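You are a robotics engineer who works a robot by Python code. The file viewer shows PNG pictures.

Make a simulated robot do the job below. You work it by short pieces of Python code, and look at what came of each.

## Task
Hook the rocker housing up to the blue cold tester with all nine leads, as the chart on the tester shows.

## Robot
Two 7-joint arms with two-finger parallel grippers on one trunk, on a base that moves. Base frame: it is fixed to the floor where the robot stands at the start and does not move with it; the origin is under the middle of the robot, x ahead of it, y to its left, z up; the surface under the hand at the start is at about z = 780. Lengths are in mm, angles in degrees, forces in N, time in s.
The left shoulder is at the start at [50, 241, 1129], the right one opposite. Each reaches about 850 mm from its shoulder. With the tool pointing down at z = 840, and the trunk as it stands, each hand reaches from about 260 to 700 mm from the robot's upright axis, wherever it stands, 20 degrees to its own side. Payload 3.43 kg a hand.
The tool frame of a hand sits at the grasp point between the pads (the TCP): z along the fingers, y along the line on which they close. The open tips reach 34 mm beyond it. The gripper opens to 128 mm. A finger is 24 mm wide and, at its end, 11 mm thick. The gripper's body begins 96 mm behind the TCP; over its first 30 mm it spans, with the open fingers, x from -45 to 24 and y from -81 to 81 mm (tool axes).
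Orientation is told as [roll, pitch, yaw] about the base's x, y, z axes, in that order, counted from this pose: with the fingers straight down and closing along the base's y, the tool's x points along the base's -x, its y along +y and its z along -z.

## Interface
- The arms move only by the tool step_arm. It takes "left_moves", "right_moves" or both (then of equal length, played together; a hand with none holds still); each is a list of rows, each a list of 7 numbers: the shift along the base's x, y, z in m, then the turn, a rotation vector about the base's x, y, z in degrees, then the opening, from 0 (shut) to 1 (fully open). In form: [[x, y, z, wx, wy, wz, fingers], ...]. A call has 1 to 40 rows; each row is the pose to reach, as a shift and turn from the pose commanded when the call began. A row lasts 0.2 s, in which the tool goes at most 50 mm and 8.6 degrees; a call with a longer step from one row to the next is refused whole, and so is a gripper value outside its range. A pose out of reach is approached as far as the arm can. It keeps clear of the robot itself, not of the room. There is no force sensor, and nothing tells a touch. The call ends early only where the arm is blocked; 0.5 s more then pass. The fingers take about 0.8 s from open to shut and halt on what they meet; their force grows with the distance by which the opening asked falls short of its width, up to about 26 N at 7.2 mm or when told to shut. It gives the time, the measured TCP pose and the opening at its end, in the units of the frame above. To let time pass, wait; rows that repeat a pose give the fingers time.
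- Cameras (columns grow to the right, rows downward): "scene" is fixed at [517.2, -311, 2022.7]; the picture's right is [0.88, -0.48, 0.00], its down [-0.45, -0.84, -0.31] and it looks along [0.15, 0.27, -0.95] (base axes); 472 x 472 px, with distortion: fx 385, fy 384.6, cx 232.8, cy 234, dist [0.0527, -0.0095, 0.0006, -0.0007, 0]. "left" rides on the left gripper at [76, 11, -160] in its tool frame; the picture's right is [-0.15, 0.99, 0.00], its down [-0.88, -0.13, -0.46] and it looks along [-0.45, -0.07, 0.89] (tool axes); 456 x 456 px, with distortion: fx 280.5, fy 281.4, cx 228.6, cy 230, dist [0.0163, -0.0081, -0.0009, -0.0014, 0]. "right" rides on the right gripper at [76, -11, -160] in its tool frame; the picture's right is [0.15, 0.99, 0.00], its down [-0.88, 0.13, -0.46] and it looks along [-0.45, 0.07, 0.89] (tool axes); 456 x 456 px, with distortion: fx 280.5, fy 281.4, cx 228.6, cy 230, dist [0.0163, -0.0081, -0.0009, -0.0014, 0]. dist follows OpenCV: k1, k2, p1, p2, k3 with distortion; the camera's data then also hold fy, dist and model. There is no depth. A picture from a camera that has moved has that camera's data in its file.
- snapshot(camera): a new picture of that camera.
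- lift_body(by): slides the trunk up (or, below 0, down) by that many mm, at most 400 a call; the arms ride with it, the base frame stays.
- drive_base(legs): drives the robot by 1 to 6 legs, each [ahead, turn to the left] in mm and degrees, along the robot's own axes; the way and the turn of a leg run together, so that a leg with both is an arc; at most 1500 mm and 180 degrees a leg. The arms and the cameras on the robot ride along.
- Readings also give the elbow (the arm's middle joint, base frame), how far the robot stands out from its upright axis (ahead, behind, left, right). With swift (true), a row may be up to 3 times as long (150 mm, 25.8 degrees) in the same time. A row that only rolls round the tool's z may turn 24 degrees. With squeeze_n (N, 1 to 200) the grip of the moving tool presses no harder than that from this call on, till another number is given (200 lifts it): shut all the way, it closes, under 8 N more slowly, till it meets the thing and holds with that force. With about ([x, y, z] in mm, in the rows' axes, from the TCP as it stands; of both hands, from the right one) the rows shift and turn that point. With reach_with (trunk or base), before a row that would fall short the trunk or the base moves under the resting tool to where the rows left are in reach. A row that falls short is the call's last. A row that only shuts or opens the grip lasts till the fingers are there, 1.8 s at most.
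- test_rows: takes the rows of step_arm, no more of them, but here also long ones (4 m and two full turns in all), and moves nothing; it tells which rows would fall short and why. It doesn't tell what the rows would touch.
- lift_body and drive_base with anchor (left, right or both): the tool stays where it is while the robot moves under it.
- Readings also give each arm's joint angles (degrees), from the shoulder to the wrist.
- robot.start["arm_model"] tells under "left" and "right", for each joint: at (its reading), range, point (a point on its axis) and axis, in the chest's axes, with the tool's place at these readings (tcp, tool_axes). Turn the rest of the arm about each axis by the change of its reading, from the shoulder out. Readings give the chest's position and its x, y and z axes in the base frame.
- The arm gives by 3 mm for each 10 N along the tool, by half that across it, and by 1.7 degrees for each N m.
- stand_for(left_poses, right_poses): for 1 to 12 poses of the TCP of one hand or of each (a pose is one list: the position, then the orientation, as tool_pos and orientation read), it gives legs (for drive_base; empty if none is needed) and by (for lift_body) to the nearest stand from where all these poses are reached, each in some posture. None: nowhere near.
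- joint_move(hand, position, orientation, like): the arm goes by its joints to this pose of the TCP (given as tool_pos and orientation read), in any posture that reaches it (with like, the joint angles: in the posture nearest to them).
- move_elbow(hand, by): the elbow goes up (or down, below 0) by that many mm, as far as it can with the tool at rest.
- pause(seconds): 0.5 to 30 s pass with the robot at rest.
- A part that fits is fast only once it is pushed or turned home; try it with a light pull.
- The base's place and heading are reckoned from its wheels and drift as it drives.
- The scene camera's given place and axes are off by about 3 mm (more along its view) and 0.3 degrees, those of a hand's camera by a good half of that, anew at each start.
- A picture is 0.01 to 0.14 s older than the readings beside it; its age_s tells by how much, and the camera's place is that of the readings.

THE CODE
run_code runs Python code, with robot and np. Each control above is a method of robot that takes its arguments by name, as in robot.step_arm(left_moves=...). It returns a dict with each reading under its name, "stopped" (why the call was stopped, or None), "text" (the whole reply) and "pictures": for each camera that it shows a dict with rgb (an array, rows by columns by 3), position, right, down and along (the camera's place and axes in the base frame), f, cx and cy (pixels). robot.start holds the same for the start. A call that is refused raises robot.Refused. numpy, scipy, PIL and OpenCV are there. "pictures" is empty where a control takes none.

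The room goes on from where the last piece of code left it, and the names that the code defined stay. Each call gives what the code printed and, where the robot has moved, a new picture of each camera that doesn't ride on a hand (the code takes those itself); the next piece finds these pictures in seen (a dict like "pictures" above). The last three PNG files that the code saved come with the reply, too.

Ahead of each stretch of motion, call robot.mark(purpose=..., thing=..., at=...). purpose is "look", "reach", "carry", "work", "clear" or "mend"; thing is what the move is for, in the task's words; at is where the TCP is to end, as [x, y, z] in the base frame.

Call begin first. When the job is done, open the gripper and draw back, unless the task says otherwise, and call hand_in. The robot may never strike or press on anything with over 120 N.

Request:
begin()

```text
The code runs in /workdir/runs/start0.
t: 0.0
left_tool_pos: [389.7, 208.5, 1115.9]
left_orientation: [0.0, 0.0, 0.1]
left_grip_width: 127.7
left_joint angles: [110.8, 45.0, -73.8, 104.2, -66.2, 115.2, -113.2]
left_elbow: [266.0, 444.4, 1215.5]
right_tool_pos: [494.9, -118.9, 1059.9]
right_orientation: [0.1, 0.0, 0.0]
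right_grip_width: 128.2
right_joint angles: [95.8, 22.5, -67.5, 81.0, 91.7, -115.2, 60.0]
right_elbow: [343.7, -341.7, 1165.0]
trunk travel left (down, up): [-300.0, 101.0]
robot x, y, heading: [2.0, 1.7, 0.0]
stands out: [541.0, 280.0, 515.0, 415.0]
chest position: [0.8, -0.7, 1129.3]
chest axes: [[1.0, 0.0, 0.0], [0.0, 1.0, 0.0], [0.0, 0.0, 1.0]]
at 0 s; pictures: scene
```

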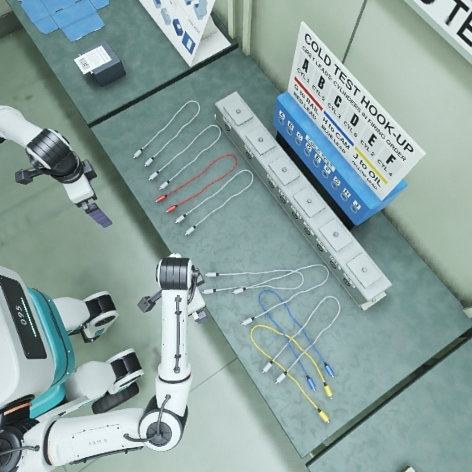

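```python
from PIL import Image
import cv2, json
print(robot.start.keys())
print(robot.start['arm_model'])
for c in ['scene','left','right']:
    r=robot.snapshot(camera=c)
    p=r['pictures'][c]
    print(c,{k:v for k,v in p.items() if k!='rgb'})
    Image.fromarray(p['rgb']).resize((p['rgb'].shape[1]*2,p['rgb'].shape[0]*2),Image.LANCZOS).save(f'{c}.png')
print(r['text'])
```

```text
dict_keys(['stopped', 'text', 't', 'left_tool_pos', 'left_orientation', 'left_grip_width', 'left_joint angles', 'left_elbow', 'right_tool_pos', 'right_orientation', 'right_grip_width', 'right_joint angles', 'right_elbow', 'trunk travel left (down, up)', 'robot x, y, heading', 'stands out', 'chest position', 'chest axes', 'pictures', 'arm_model'])
{'left': {'at': [110.78, 45.01, -73.77, 104.15, -66.15, 115.16, -113.24], 'range': [[-66.0, 170.0], [-23.0, 147.0], [-147.0, 147.0], [2.0, 144.0], [-164.0, 164.0], [-115.0, 115.0], [-172.0, 172.0]], 'point': [[50.0, 176.8, 0.0], [50.0, 241.2, 0.0], [111.5, 306.9, 23.3], [265.6, 446.8, 87.8], [315.4, 377.4, 136.0], [388.4, 207.9, 222.8], [388.4, 207.8, 167.8]], 'axis': [[0.0, -1.0, 0.0], [-0.3548, 0.0, 0.935], [-0.661, -0.7072, -0.2508], [0.5254, -0.1975, -0.8276], [-0.3579, 0.8312, -0.4256], [0.9185, 0.3955, 0.0001], [-0.0003, 0.0004, 1.0]], 'slides': [False, False, False, False, False, False, False], 'tcp': [388.5, 207.8, -13.2], 'tool_axes': [[-1.0, -0.0011, -0.0003], [-0.0011, 1.0, -0.0004], [0.0003, -0.0004, -1.0]]}, 'right': {'at': [95.78, 22.53, -67.54, 81.05, 91.74, -115.17, 59.98], 'range': [[-66.0, 170.0], [-23.0, 147.0], [-147.0, 147.0], [2.0, 144.0], [-164.0, 164.0], [-115.0, 115.0], [-172.0, 172.0]], 'point': [[50.0, -176.7, 0.0], [50.0, -241.1, 0.0], [135.5, -276.8, 8.7], [341.2, -342.9, 37.1], [401.8, -277.9, 78.5], [494.3, -118.0, 165.2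], [494.2, -118.0, 110.2]], 'axis': [[0.0, -1.0, 0.0], [0.1007, 0.0, -0.9949], [0.919, -0.3832, 0.093], [-0.2387, -0.3528, 0.9047], [0.4531, 0.7836, 0.4251], [0.8658, -0.5004, -0.0003], [-0.0003, 0.0, -1.0]], 'slides': [False, False, False, False, False, False, False], 'tcp': [494.2, -118.0, -70.8], 'tool_axes': [[-1.0, 0.0001, 0.0003], [0.0001, 1.0, 0.0], [-0.0003, 0.0, -1.0]]}}
scene {'position': array([ 517.2, -311. , 2022.7]), 'right': array([ 0.8786, -0.4775,  0.    ]), 'down': array([-0.4541, -0.8356, -0.3091]), 'along': array([ 0.1476,  0.2716, -0.951 ]), 'f': 385.0, 'cx': 232.8, 'cy': 234.0, 'fy': 384.6, 'dist': array([ 0.0527, -0.0095,  0.0006, -0.0007,  0.    ]), 'model': 'radial', 'age_s': 0.021}
left {'position': array([ 313.1,  217.1, 1275.1]), 'right': array([1.456e-01, 9.894e-01, 2.000e-04]), 'down': array([ 0.8807, -0.1298,  0.4556]), 'along': array([ 0.4508, -0.0661, -0.8902]), 'f': 280.5, 'cx': 228.6, 'cy': 230.0, 'fy': 281.4, 'dist': array([ 0.0163, -0.0081, -0.0009, -0.0014,  0.    ]), 'model': 'radial', 'age_s': 0.026}
right {'position': array([ 419.3, -128.6, 1217.4]), 'right': array([-1.472e-01,  9.891e-01,  1.000e-04]), 'down': array([0.8802, 0.1308, 0.4562]), 'along': array([ 0.4512,  0.0673, -0.8899]), 'f': 280.5, 'cx': 228.6, 'cy': 230.0, 'fy': 281.4, 'dist': array([ 0.0163, -0.0081, -0.0009, -0.0014,  0.    ]), 'model': 'radial', 'age_s': 0.028}
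taken
at 0 s; pictures: scene.png, left.png, right.png
```

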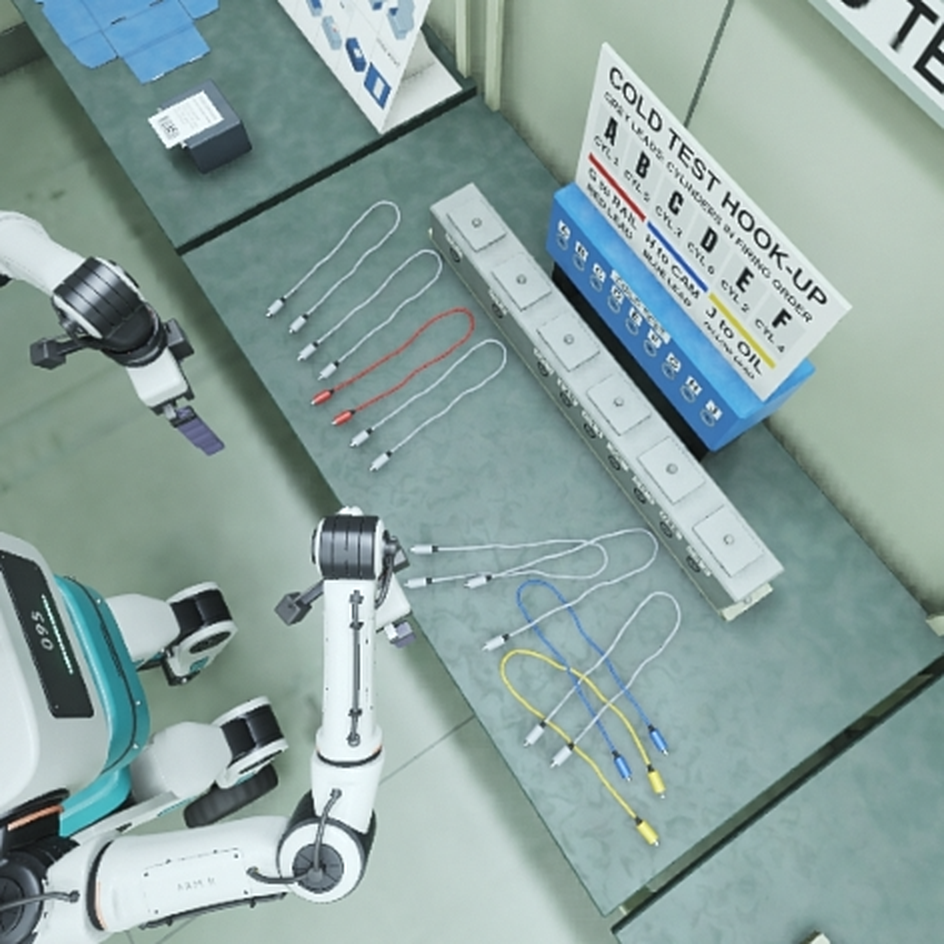

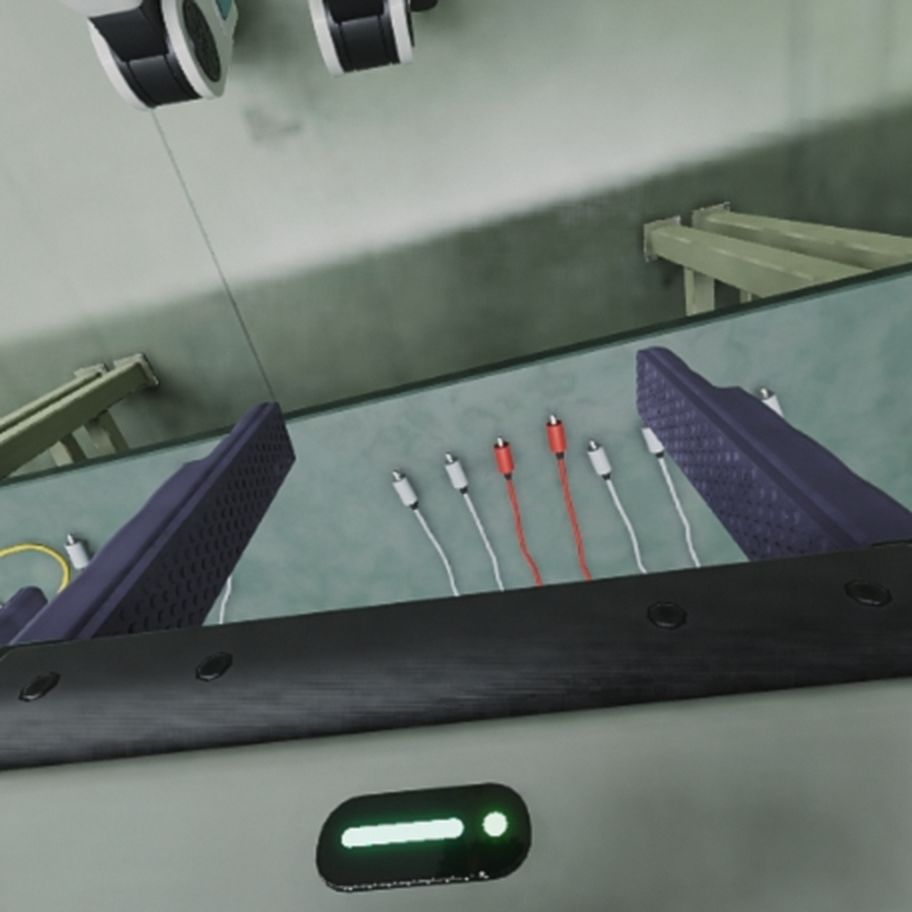

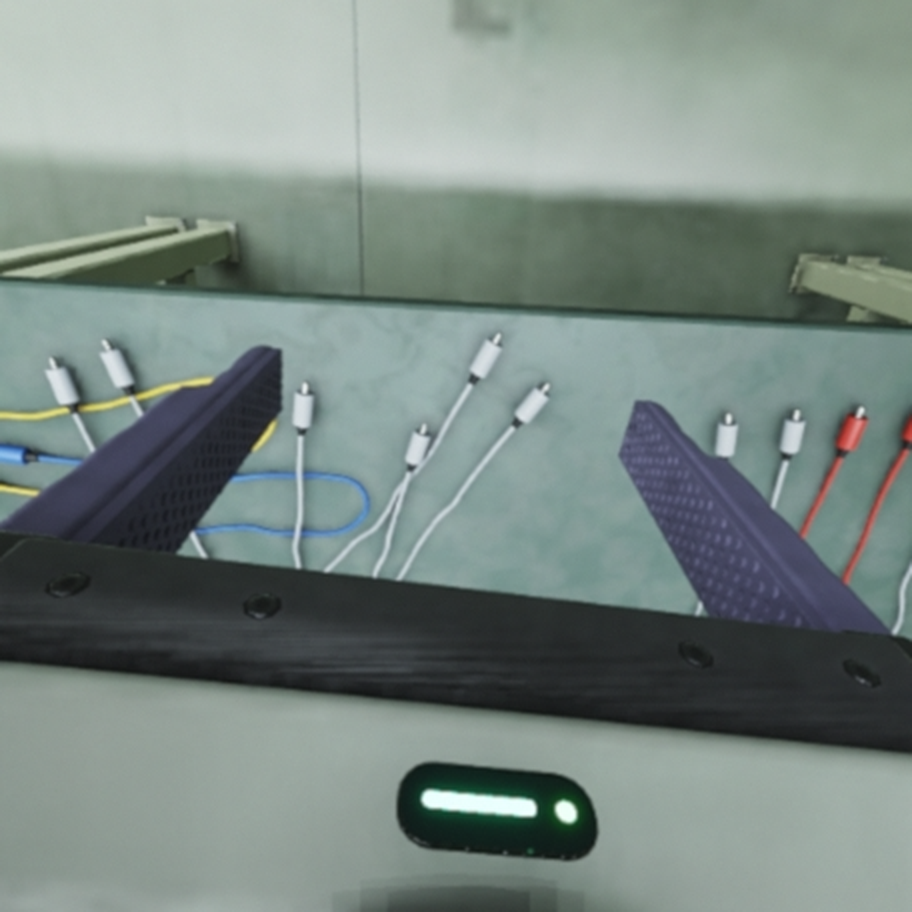

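```python
def snap(c):
    return robot.snapshot(camera=c)['pictures'][c]
def crop(p,x0,y0,x1,y1,name,s=None):
    im=Image.fromarray(p['rgb'] if isinstance(p,dict) else p).crop((x0,y0,x1,y1))
    if s is None: s=max(1,int(1000/max(x1-x0,y1-y0)))
    im.resize(((x1-x0)*s,(y1-y0)*s),Image.BICUBIC).save(name)
    return s
ss=[snap('scene') for i in range(8)]
S0=dict(ss[0]); S0['rgb']=np.mean([s['rgb'].astype(float) for s in ss],0).astype(np.uint8)
print(np.abs(ss[0]['rgb'].astype(float)-ss[1]['rgb']).mean())
crop(S0,265,10,435,240,'a.png',5)
crop(S0,205,80,400,320,'b.png',5)
crop(S0,185,245,355,435,'c.png',6)
```

```text
0.8167477616585272
at 0 s; pictures: a.png, b.png, c.png
```

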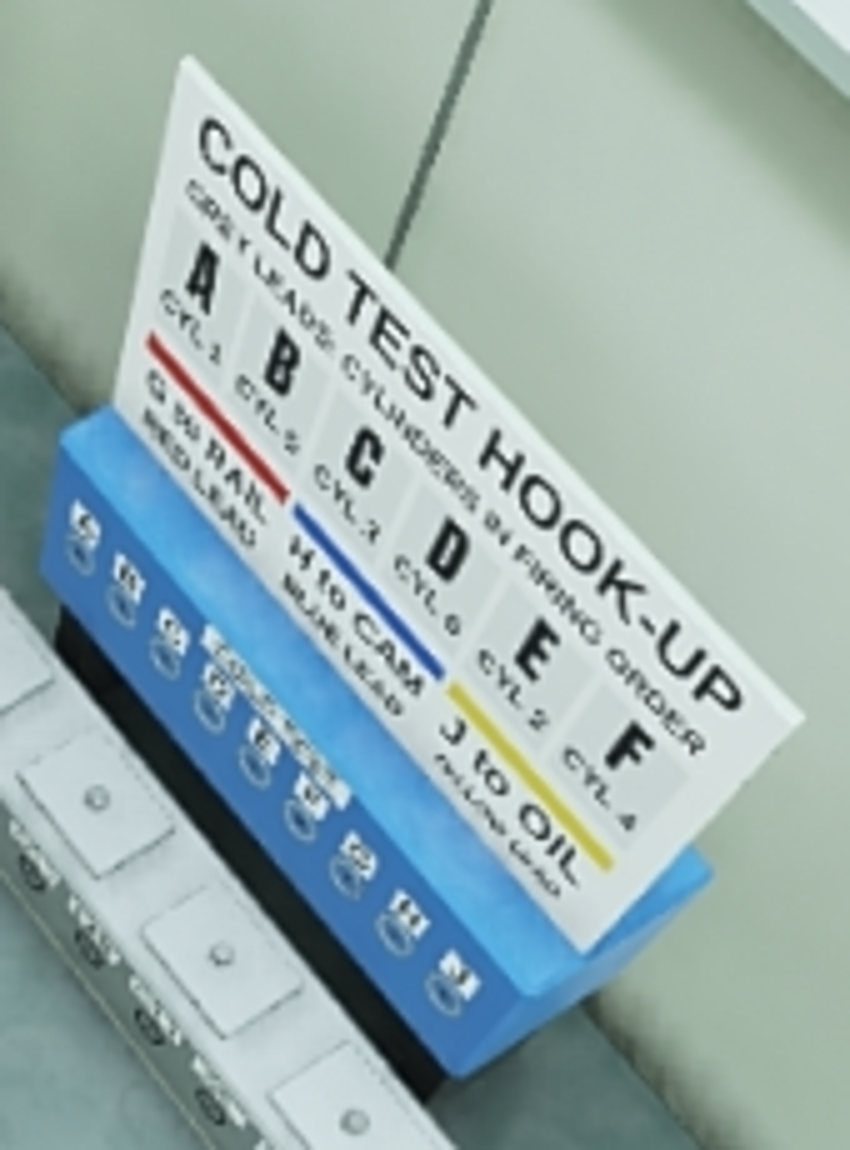

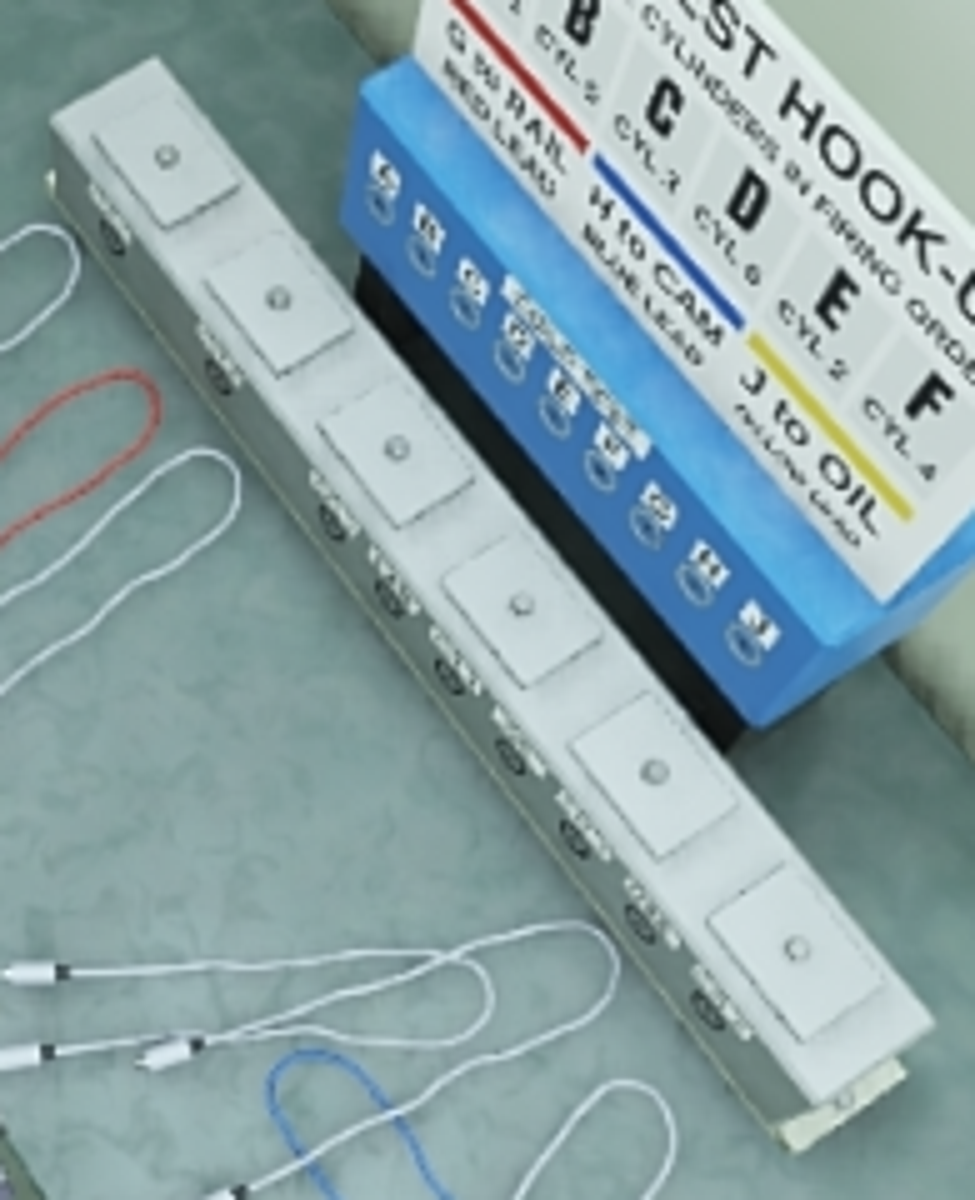

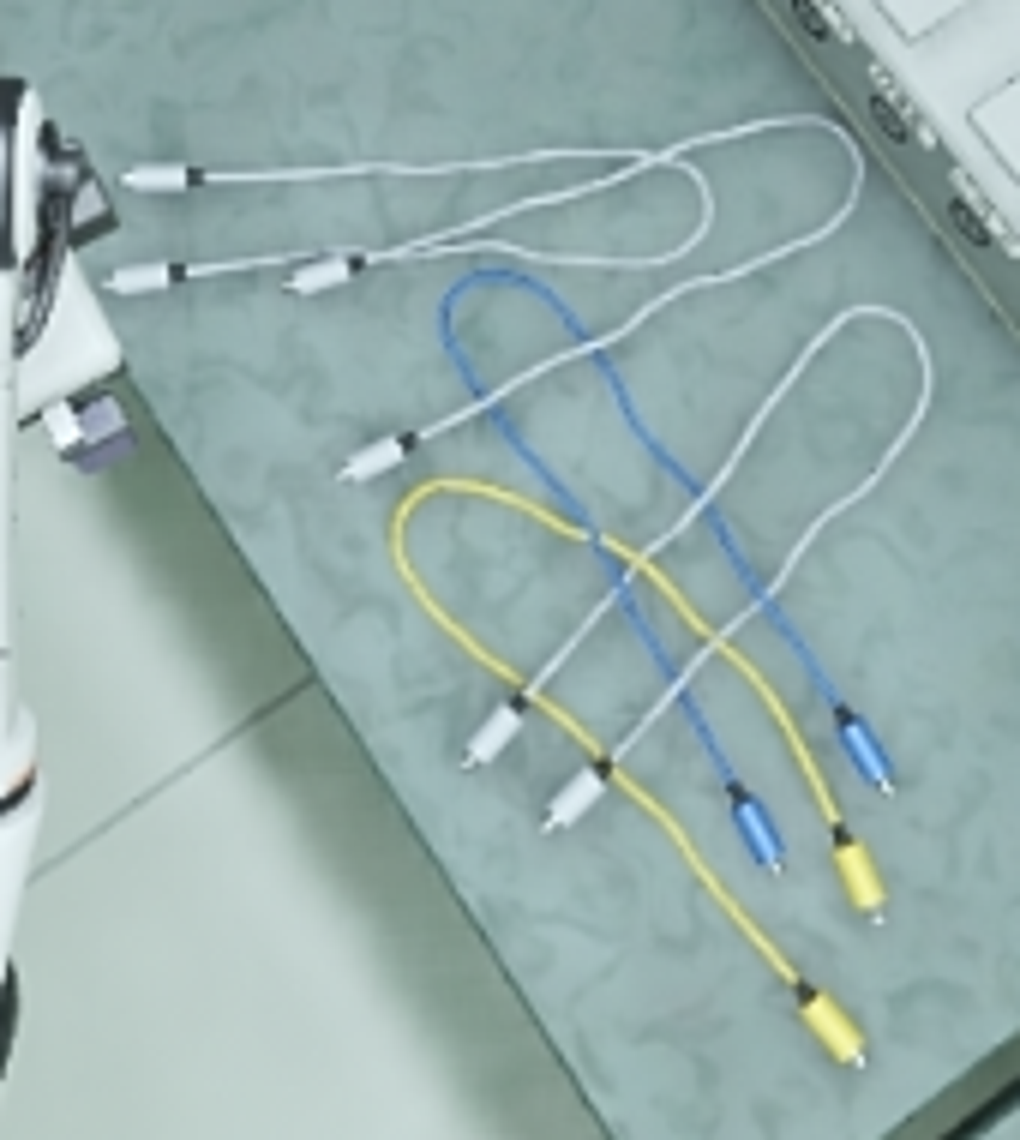

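```python
from scipy.spatial.transform import Rotation as Rot
def camR(p):
    R=np.array([p['right'],p['down'],p['along']],float)
    u,s,vt=np.linalg.svd(R); return u@vt
def K(p): return np.array([[p['f'],0,p['cx']],[0,p['fy'],p['cy']],[0,0,1.]])
def proj(p,X):
    X=np.asarray(X,float); sh=X.shape[:-1]
    Y=(X.reshape(-1,3)-p['position'])@camR(p).T
    x=Y[:,0]/Y[:,2]; y=Y[:,1]/Y[:,2]
    k1,k2,p1,p2,k3=p['dist']; r2=np.minimum(x*x+y*y,2.5)
    rad=1+k1*r2+k2*r2*r2+k3*r2**3
    xd=x*rad+2*p1*x*y+p2*(r2+2*x*x); yd=y*rad+p1*(r2+2*y*y)+2*p2*x*y
    uv=np.stack([p['f']*xd+p['cx'],p['fy']*yd+p['cy']],-1)
    uv[Y[:,2]<=1]=-1e4
    return uv.reshape(sh+(2,))
def ray(p,uv):
    n=cv2.undistortPoints(np.array([[uv]],float),K(p),np.array(p['dist'],float))[0,0]
    d=camR(p).T@np.array([n[0],n[1],1.]); return d/np.linalg.norm(d)
def onz(p,uv,z):
    d=ray(p,uv); return p['position']+d*(z-p['position'][2])/d[2]
def onplane(p,uv,P0,n):
    d=ray(p,uv); return p['position']+d*np.dot(np.array(P0)-p['position'],n)/np.dot(d,n)
def tri(obs):
    A=np.zeros((3,3));b=np.zeros(3)
    for p,uv in obs:
        d=ray(p,uv);M=np.eye(3)-np.outer(d,d);A+=M;b+=M@p['position']
    X=np.linalg.solve(A,b)
    return X,[np.round(proj(p,X)-np.array(uv),2) for p,uv in obs]
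def rect(p,O,U,V,ur,vr,s,name=None,grid=None):
    # picture of plane O+u*U+v*V ; u right, v up ; s px per mm
    us=np.arange(ur[0],ur[1],1/s); vs=np.arange(vr[1],vr[0],-1/s)
    X=np.array(O,float)+us[None,:,None]*np.array(U,float)+vs[:,None,None]*np.array(V,float)
    uv=proj(p,X).astype(np.float32)
    im=cv2.remap(p['rgb'],uv[...,0],uv[...,1],cv2.INTER_CUBIC)
    im=np.ascontiguousarray(im)
    if grid:
        ov=im.copy()
        for u in np.arange(np.ceil(ur[0]/grid)*grid,ur[1],grid):
            x=int(round((u-ur[0])*s)); cv2.line(ov,(x,0),(x,im.shape[0]),(255,0,255),1)
        for v in np.arange(np.ceil(vr[0]/grid)*grid,vr[1],grid):
            y=int(round((vr[1]-v)*s)); cv2.line(ov,(0,y),(im.shape[1],y),(255,0,255),1)
        im=cv2.addWeighted(ov,0.3,im,0.7,0)
        for u in np.arange(np.ceil(ur[0]/grid)*grid,ur[1],grid):
            x=int(round((u-ur[0])*s)); cv2.putText(im,'%g'%u,(x+2,12),0,0.4,(255,0,0),1)
        for v in np.arange(np.ceil(vr[0]/grid)*grid,vr[1],grid):
            y=int(round((vr[1]-v)*s)); cv2.putText(im,'%g'%v,(2,y-2),0,0.4,(255,0,0),1)
    if name: Image.fromarray(im).save(name)
    return im
# top view: u=-y , v=x
rect(S0,[0,0,780],[0,-1,0],[1,0,0],(-750,850),(250,1350),0.8,'a.png',100)
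L0=snap('left');R0=snap('right')
rect(R0,[0,0,780],[0,-1,0],[1,0,0],(-400,700),(400,900),1.2,'b.png',50)
rect(L0,[0,0,780],[0,-1,0],[1,0,0],(-700,400),(400,900),1.2,'c.png',50)
```

```text
at 0 s; pictures: a.png, b.png, c.png
```

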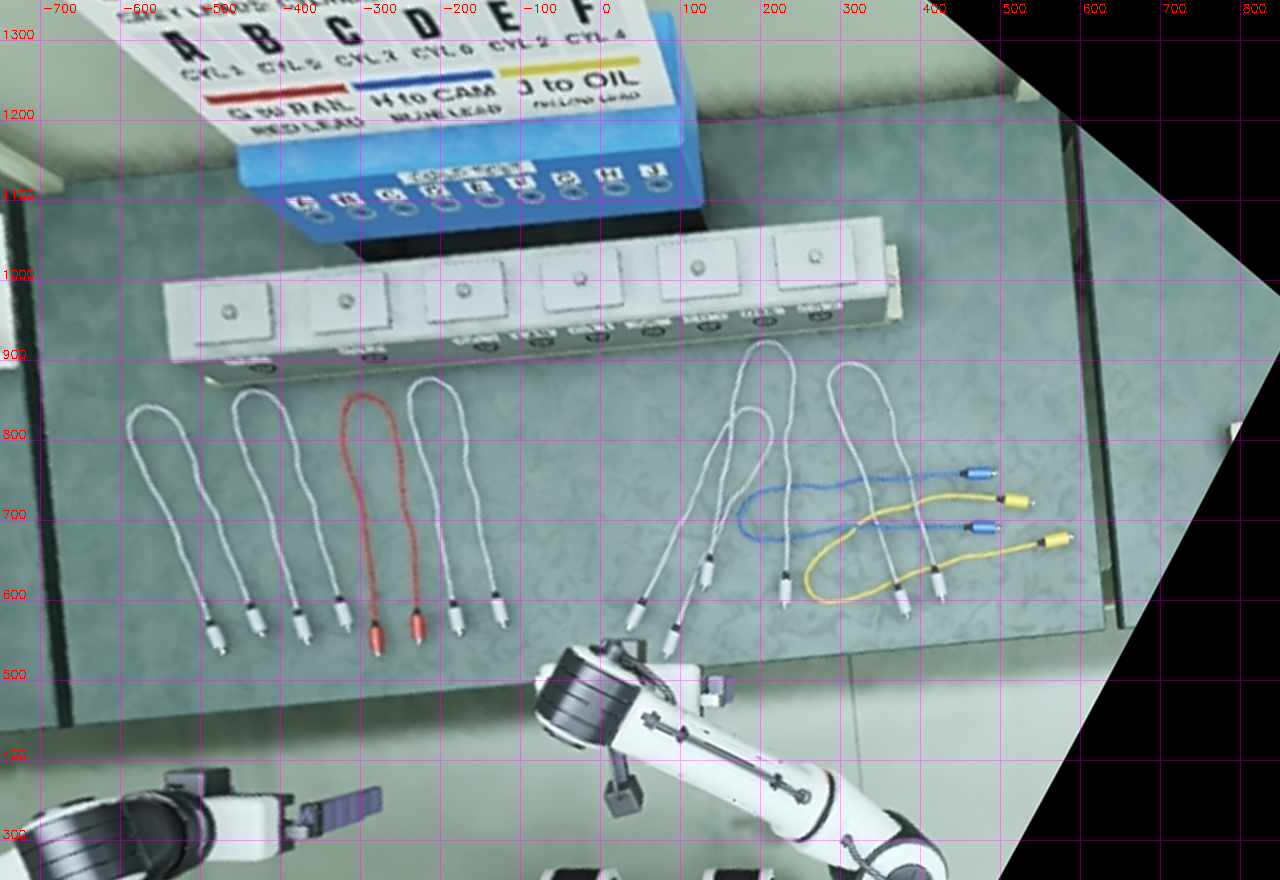

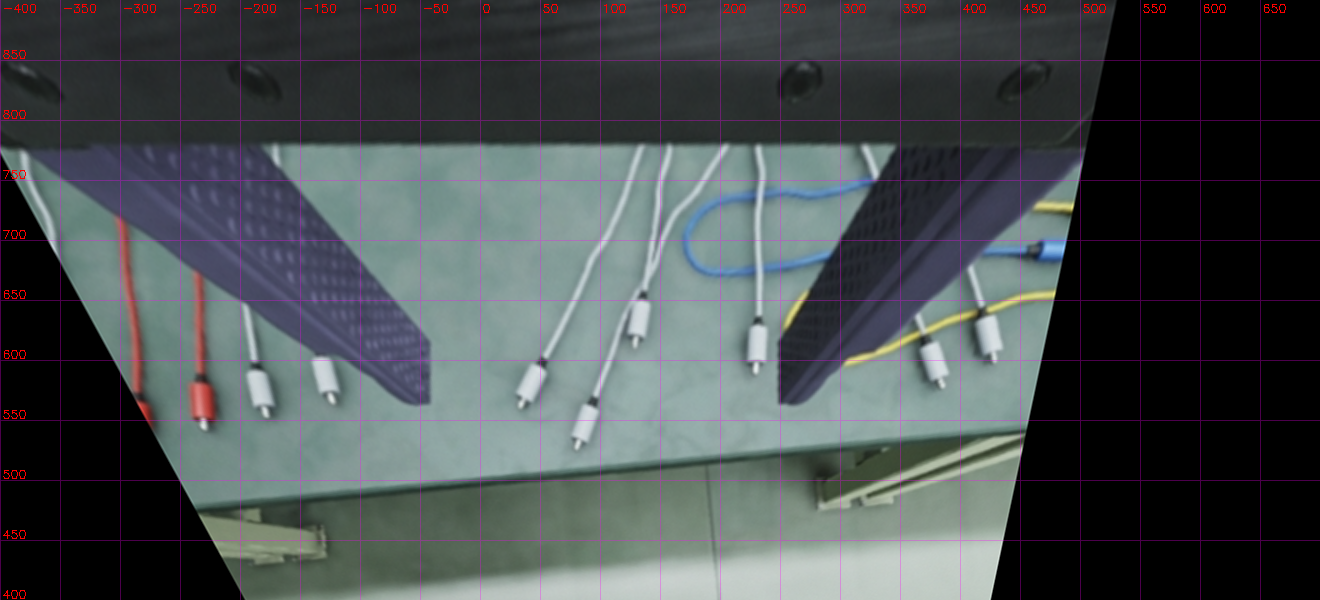

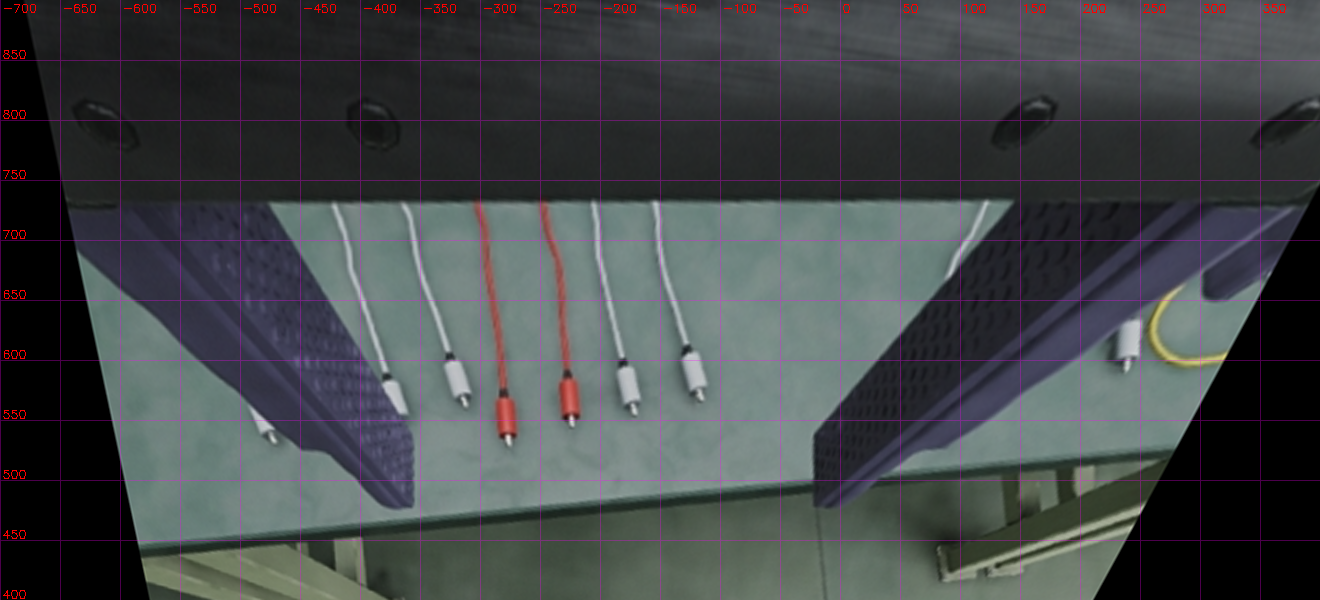

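```python
th=np.radians(5.3)
F=np.array([np.cos(th),np.sin(th),0]);Lf=np.array([-np.sin(th),np.cos(th),0]);Z=np.array([0,0,1.])
rect(S0,[0,0,780],-Lf,F,(-700,400),(800,1250),1.2,'a.png',50)
rect(S0,F*912,-Lf,Z,(-620,320),(760,900),1.5,'b.png',None)
rect(S0,F*1030,-Lf,Z,(-480,120),(760,1100),2,'c.png',50)
```

```text
at 0 s; pictures: a.png, b.png, c.png
```

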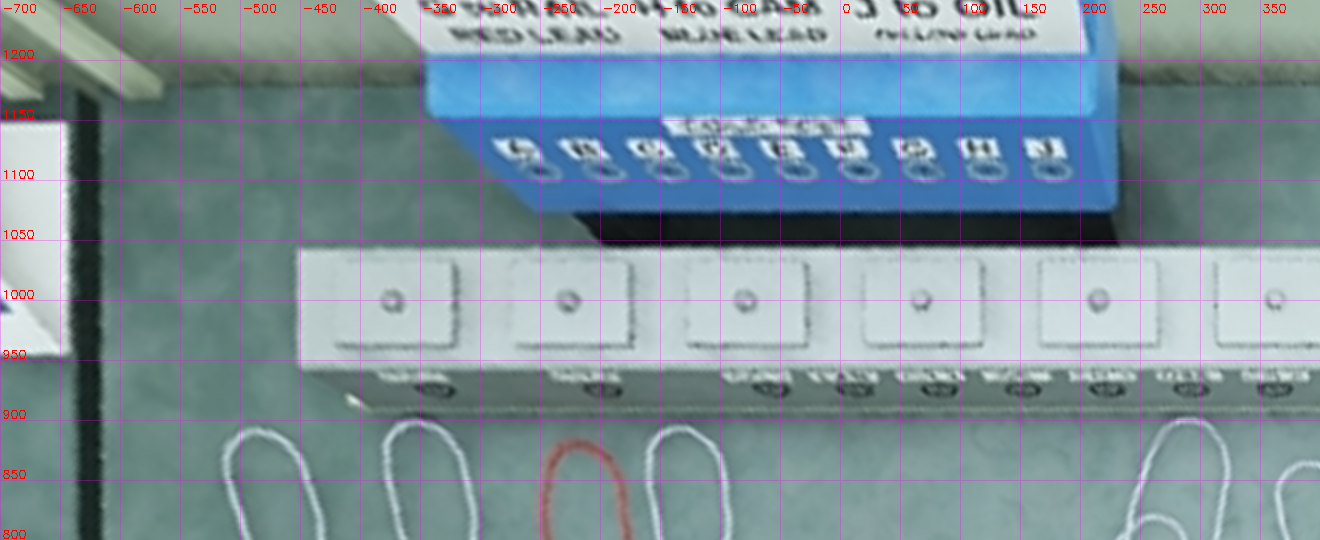

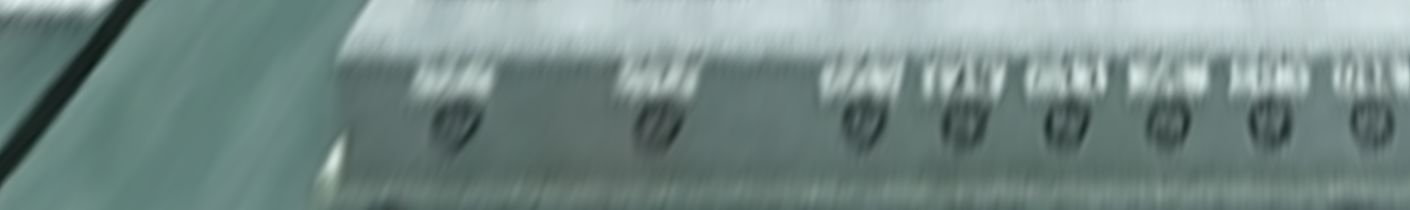

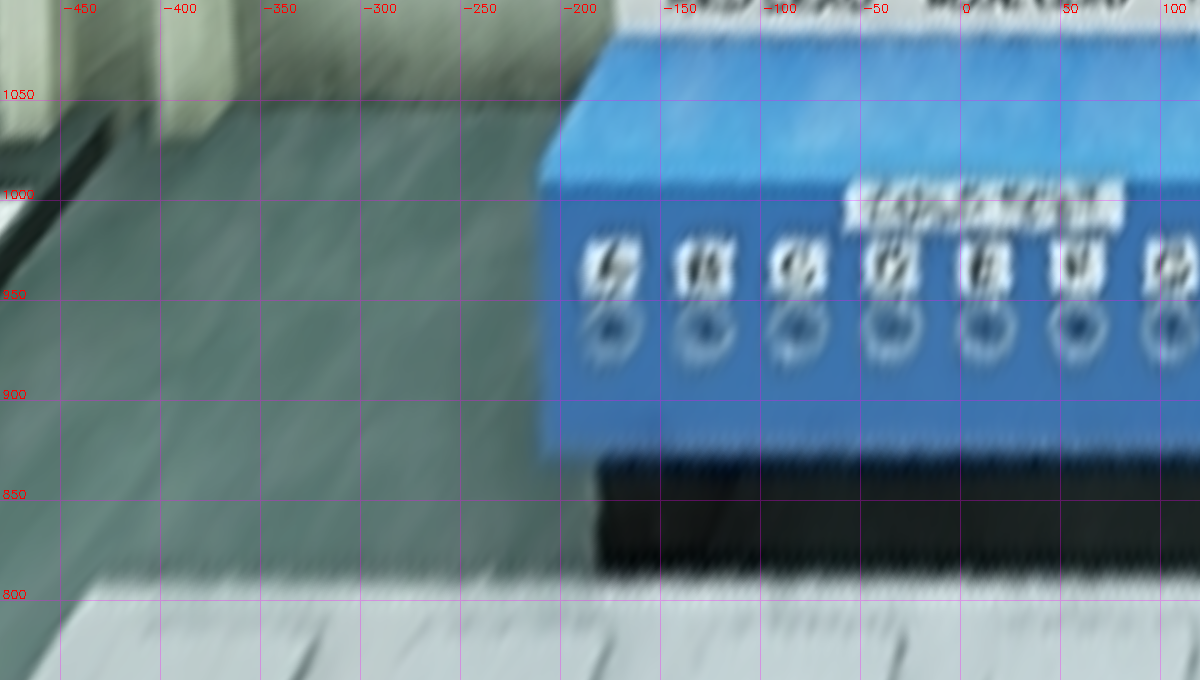

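```python
crop(S0,0,240,170,472,'a.png',5)
for uv in [(74,345),(57,320),(45,350),(116,315),(143,375),(140,395)]:
    print(uv,[np.round(onz(S0,uv,z)[:2]) for z in (60,250,700,850,1000,1150,1300)])
crop(L0,20,0,260,90,'b.png',4)
AM=robot.start['arm_model']
def fk(h,q,full=False):
    m=AM[h];R=np.eye(3);t=np.zeros(3);pts=[];axs=[]
    for i in range(7):
        a=np.array(m['axis'][i]);a/=np.linalg.norm(a);p=np.array(m['point'][i])
        pts.append(R@p+t);axs.append(R@a)
        Ri=Rot.from_rotvec(a*np.radians(q[i]-m['at'][i])).as_matrix()
        t=R@(p-Ri@p)+t;R=R@Ri
    P=R@np.array(m['tcp'])+t;T=R@np.array(m['tool_axes']).T
    return (P,T,np.array(pts),np.array(axs)) if full else (P,T)
for h in AM:
    P,T,pts,axs=fk(h,[0,0,0,0,0,0,0],True);print(h,np.round(pts),np.round(axs,2),P.round(),T.round(2))
```

```text
(74, 345) [array([-123.,  120.]), array([-61.,  78.]), array([ 85., -21.]), array([134., -54.]), array([183., -87.]), array([ 232., -119.]), array([ 281., -152.])]
(57, 320) [array([-153.,  271.]), array([-88., 215.]), array([65., 81.]), array([117.,  37.]), array([168.,  -8.]), array([219., -52.]), array([270., -97.])]
(45, 350) [array([-251.,  165.]), array([-177.,  119.]), array([-1., 10.]), array([ 58., -27.]), array([117., -63.]), array([175., -99.]), array([ 234., -136.])]
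(116, 315) [array([108., 154.]), array([148., 109.]), array([241.,   3.]), array([273., -33.]), array([304., -69.]), array([ 335., -104.]), array([ 367., -140.])]
(143, 375) [array([ 111., -166.]), array([ 151., -180.]), array([ 244., -213.]), array([ 275., -224.]), array([ 306., -235.]), array([ 337., -246.]), array([ 368., -258.])]
(140, 395) [array([  64., -239.]), array([ 108., -246.]), array([ 212., -262.]), array([ 246., -268.]), array([ 281., -273.]), array([ 316., -279.]), array([ 350., -284.])]
left [[  50.  177.    0.]
 [  50.  241.    0.]
 [  50.  241.  -93.]
 [  70.  241. -310.]
 [  50.  241. -406.]
 [  50.  241. -610.]
 [  50.  241. -665.]] [[ 0. -1.  0.]
 [ 1.  0.  0.]
 [ 0.  0.  1.]
 [-0. -1. -0.]
 [-0. -0.  1.]
 [-0. -1. -0.]
 [-0. -0.  1.]] [  50.  241. -846.] [[-1. -0.  0.]
 [-0.  1.  0.]
 [-0.  0. -1.]]
right [[  50. -177.    0.]
 [  50. -241.    0.]
 [  50. -241.  -93.]
 [  70. -241. -310.]
 [  50. -241. -406.]
 [  50. -241. -610.]
 [  50. -241. -665.]] [[ 0. -1.  0.]
 [-1.  0.  0.]
 [-0. -0. -1.]
 [ 0. -1.  0.]
 [-0. -0. -1.]
 [ 0. -1. -0.]
 [-0. -0. -1.]] [  50. -241. -846.] [[-1. -0. -0.]
 [-0.  1. -0.]
 [ 0. -0. -1.]]
at 0 s; pictures: a.png, b.png
```

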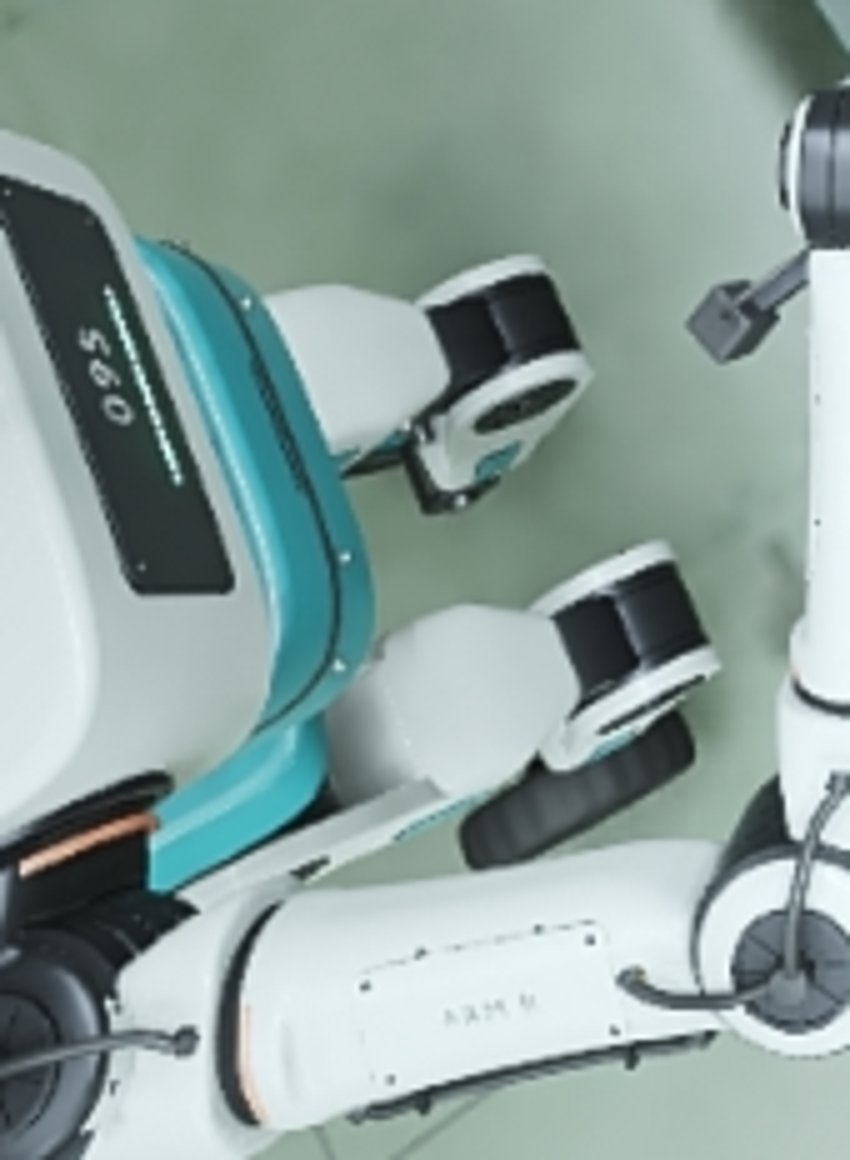

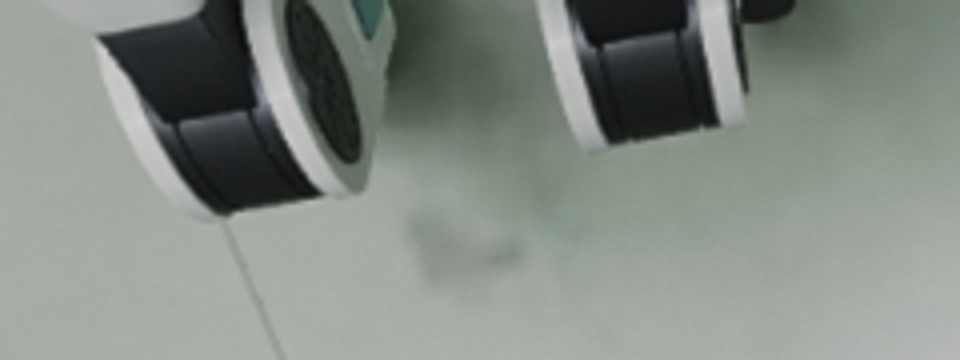

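```python
from scipy.optimize import least_squares
R00=np.diag([-1.,1,-1])
def Rtool(yaw,tilt):
    # yaw: heading of the pin (deg, base) ; tilt: fingers lean toward the pin
    return Rot.from_euler('z',yaw,degrees=True).as_matrix()@Rot.from_euler('y',-tilt,degrees=True).as_matrix()@R00
def ori2R(o): return Rot.from_euler('xyz',o,degrees=True).as_matrix()@R00
def R2ori(R): return Rot.from_matrix(R@R00.T).as_euler('xyz',degrees=True)
def ik(h,P,T,q0,w=0.02):
    rg=np.array(AM[h]['range']);mid=rg.mean(1);half=(rg[:,1]-rg[:,0])/2
    def f(q):
        p,t=fk(h,q)
        return np.r_[p-P,200*Rot.from_matrix(t@T.T).as_rotvec(),w*20*((q-mid)/half)**3]
    s=least_squares(f,np.clip(q0,rg[:,0]+.1,rg[:,1]-.1),bounds=(rg[:,0],rg[:,1]))
    return s.x,np.linalg.norm(s.fun[:6])
def B(f,l,z): return F*f+Lf*l+Z*z
def toB(P): return np.array([P@F,P@Lf,P[2]])
plugs0={'G1':[(553,478),(577,430)],'G2':[(567,372),(585,320)],'red':[(553,279),(567,228)],'G3':[(577,179),(588,125)],
'G4':[(582,-45),(550,-89)],'G5':[(635,-133),(613,-232)],'G6':[(598,-378),(621,-422)],'blue':[(758,-475),(691,-481)],'yellow':[(725,-520),(676,-570)]}
yaws={'G1':200,'G2':195,'red':183,'G3':190,'G4':155,'G5':172,'G6':195,'blue':270,'yellow':272}
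np.set_printoptions(suppress=True,precision=1,linewidth=170)
st=np.array([290,-14,1129.]);tilt=35
for k,v in plugs0.items():
    P=toB(np.array([*v[0],789.]));h='left' if P[1]>0 else 'right'
    T=Rtool(yaws[k]-5.3,tilt)
    q0=np.array(AM[h]['at']);q0[6]+=170 if h=='left' else -170
    q,e=ik(h,P-T[:,2]*32-st,T,q0);print(k,P,h,q,round(e,1))
T=Rtool(0,tilt)
for h,sg in (('left',1),('right',-1)):
  for P in [(1005,175*sg,935),(1005,0,935),(1005,-100*sg,935),(1005,-180*sg,935),(890,340*sg,818),(890,40*sg,818),(890,-90*sg,818),(890,-200*sg,818)]:
    q,e=ik(h,np.array(P)-T[:,2]*32-st,T,np.array(AM[h]['at']));print(h,P,q,round(e,1))
```

```text
G1 [594.8 424.9 789. ] left [  84.1   69.7 -104.3   83.1  -73.6  101.2   27. ] 0.0
G2 [598.9 318.  789. ] left [  85.5   60.8 -105.9   94.5  -70.1   96.4   41.6] 0.0
red [576.4 226.7 789. ] left [  87.1   48.3 -108.5  103.7  -69.2   92.2   50.2] 0.0
G3 [591.1 124.9 789. ] left [  85.1   34.6 -105.5   97.8  -64.2   86.9   63.4] 0.0
G4 [575.4 -98.6 789. ] right [ 70.1  40.7 -87.8 106.9 107.6 -81.1 -87.6] 0.0
G5 [ 620.  -191.1  789. ] right [  78.9   41.9  -96.4   93.5  112.5  -92.1 -116.8] 0.0
G6 [ 560.5 -431.6  789. ] right [  83.7   70.  -104.3  100.9   96.8 -103.1 -158.1] 0.0
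blue [ 710.9 -543.   789. ] right [ 104.2   49.1 -147.   112.2   52.7  -86.8 -172. ] 108.9
yellow [ 673.9 -584.7  789. ] right [ 100.8   56.2 -147.   114.4   45.1  -90.6 -172. ] 121.1
left (1005, 175, 935) [  97.7   29.7  -98.2   72.9 -108.2   63.  -130.6] 0.0
left (1005, 0, 935) [  97.4    2.6  -99.1   54.8 -108.1   66.5 -121.8] 0.0
left (1005, -100, 935) [  93.9  -22.7  -95.2   20.2 -107.7   66.1 -132. ] 0.0
left (1005, -180, 935) [  91.5  -23.   -90.    28.6 -118.    62.2 -123.2] 37.7
left (890, 340, 818) [  77.8   64.6  -91.   100.2 -122.8   52.5 -132.8] 0.0
left (890, 40, 818) [  89.7   19.3 -106.2   93.3 -127.9   67.7  -93.3] 0.0
left (890, -90, 818) [  87.9   -3.8 -104.9   72.4 -123.8   70.1  -92.7] 0.0
left (890, -200, 818) [  76.7  -23.   -90.    46.3 -136.4   72.6 -104.1] 9.8
right (1005, -175, 935) [ 88.1  26.  -81.8  71.6  60.7 -72.   48. ] 0.0
right (1005, 0, 935) [ 90.4  -2.6 -84.6  48.9  58.8 -72.8  54.6] 0.0
right (1005, 100, 935) [ 92.4 -23.  -89.9  23.1  65.  -65.6  51.1] 12.1
right (1005, 180, 935) [ 90.9 -23.  -89.9  31.1  60.5 -60.2  59.3] 52.4
right (890, -340, 818) [ 59.1  59.9 -66.8 101.9  50.5 -62.7  45.1] 0.0
right (890, -40, 818) [ 77.   16.2 -90.   89.9  43.2 -77.9  79. ] 0.0
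right (890, 90, 818) [ 76.7  -7.9 -89.6  66.   42.7 -78.3  78.9] 0.0
right (890, 200, 818) [ 76.2 -23.  -90.   47.6  42.6 -69.9  77. ] 27.0
at 0 s; pictures: none, as the robot has not moved
```

```python
robot.mark(purpose='reach',thing='leads on the bench',at=[795,-60,1060])
r=robot.drive_base(legs=[[285,5.3]])
print(r['text'])
L1=snap('left');R1=snap('right');S1=snap('scene')
crop(L1,0,0,456,456,'a.png',2);crop(R1,0,0,456,456,'b.png',2)
```

```text
t: 2.3
left_tool_pos: [652.2, 255.2, 1115.8]
left_orientation: [0.0, 0.0, 5.2]
left_grip_width: 127.7
left_joint angles: [110.8, 45.0, -73.8, 104.2, -66.2, 115.2, -113.2]
left_elbow: [508.6, 482.6, 1219.3]
right_tool_pos: [787.4, -58.3, 1058.5]
right_orientation: [0.0, 0.0, 5.2]
right_grip_width: 128.2
right_joint angles: [95.8, 22.5, -67.5, 81.0, 91.7, -115.2, 60.0]
right_elbow: [654.6, -295.2, 1167.1]
trunk travel left (down, up): [-300.0, 101.0]
robot x, y, heading: [282.7, 15.3, 5.3]
stands out: [541.0, 280.0, 515.0, 415.0]
chest position: [283.7, 12.2, 1129.4]
chest axes: [[0.9958, 0.0919, -0.0002], [-0.0919, 0.9958, 0.0001], [0.0002, -0.0001, 1.0]]
at 2 s; pictures: scene, a.png, b.png
```

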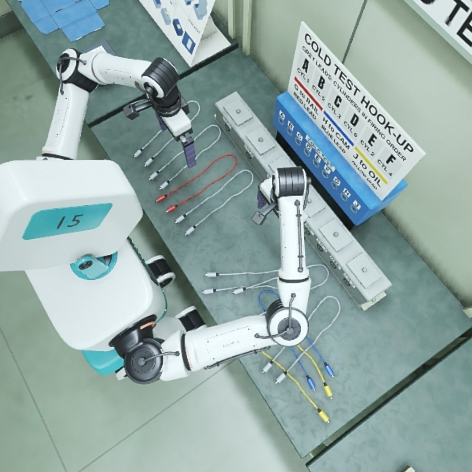

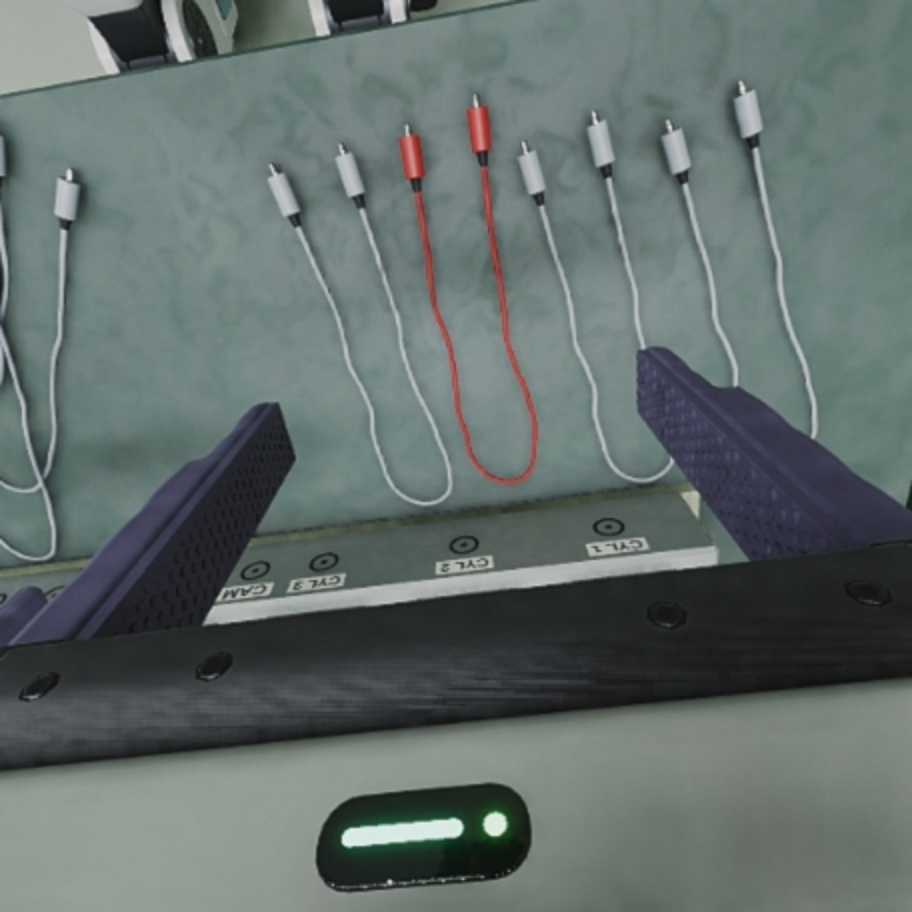

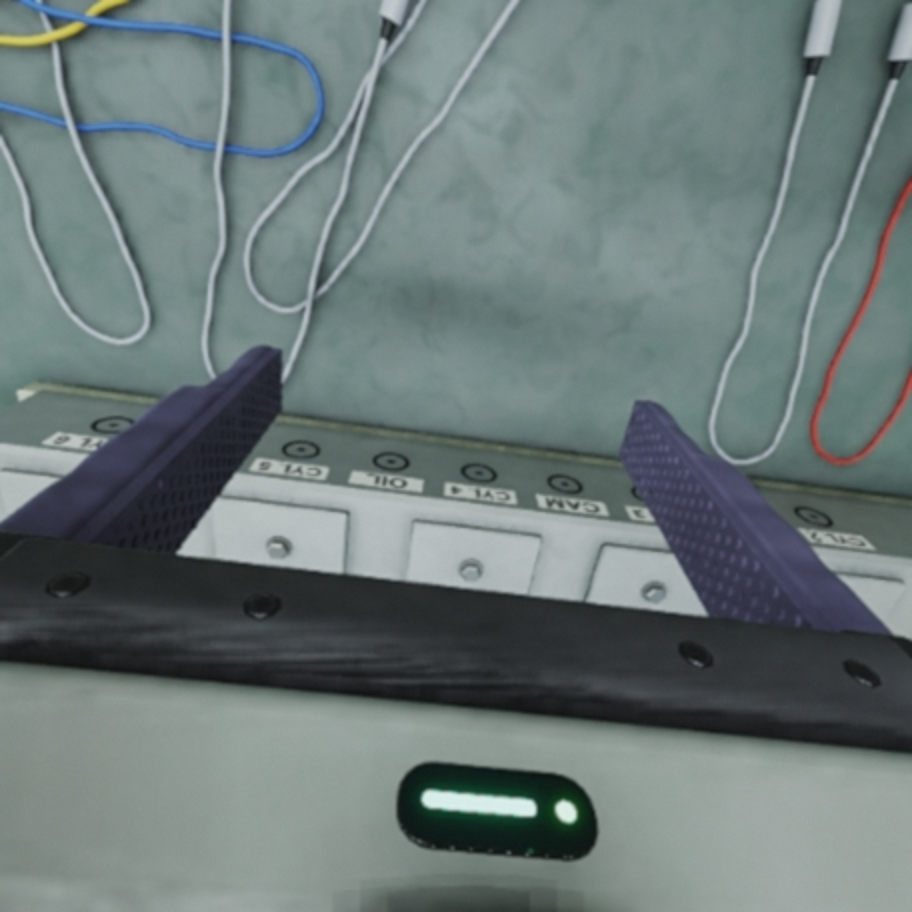

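```python
def avg(c,n=4):
    ps=[snap(c) for i in range(n)];p=dict(ps[-1]);p['rgb']=np.mean([s['rgb'].astype(float) for s in ps],0).round().astype(np.uint8);return p
L1=avg('left');R1=avg('right')
crop(R1,0,0,270,200,'a.png',4)
crop(R0,130,150,290,300,'b.png',6)
rect(L1,[0,0,789],-Lf,F,(-460,-40),(530,680),3,'c.png',20)
```

```text
at 2 s; pictures: a.png, b.png, c.png
```

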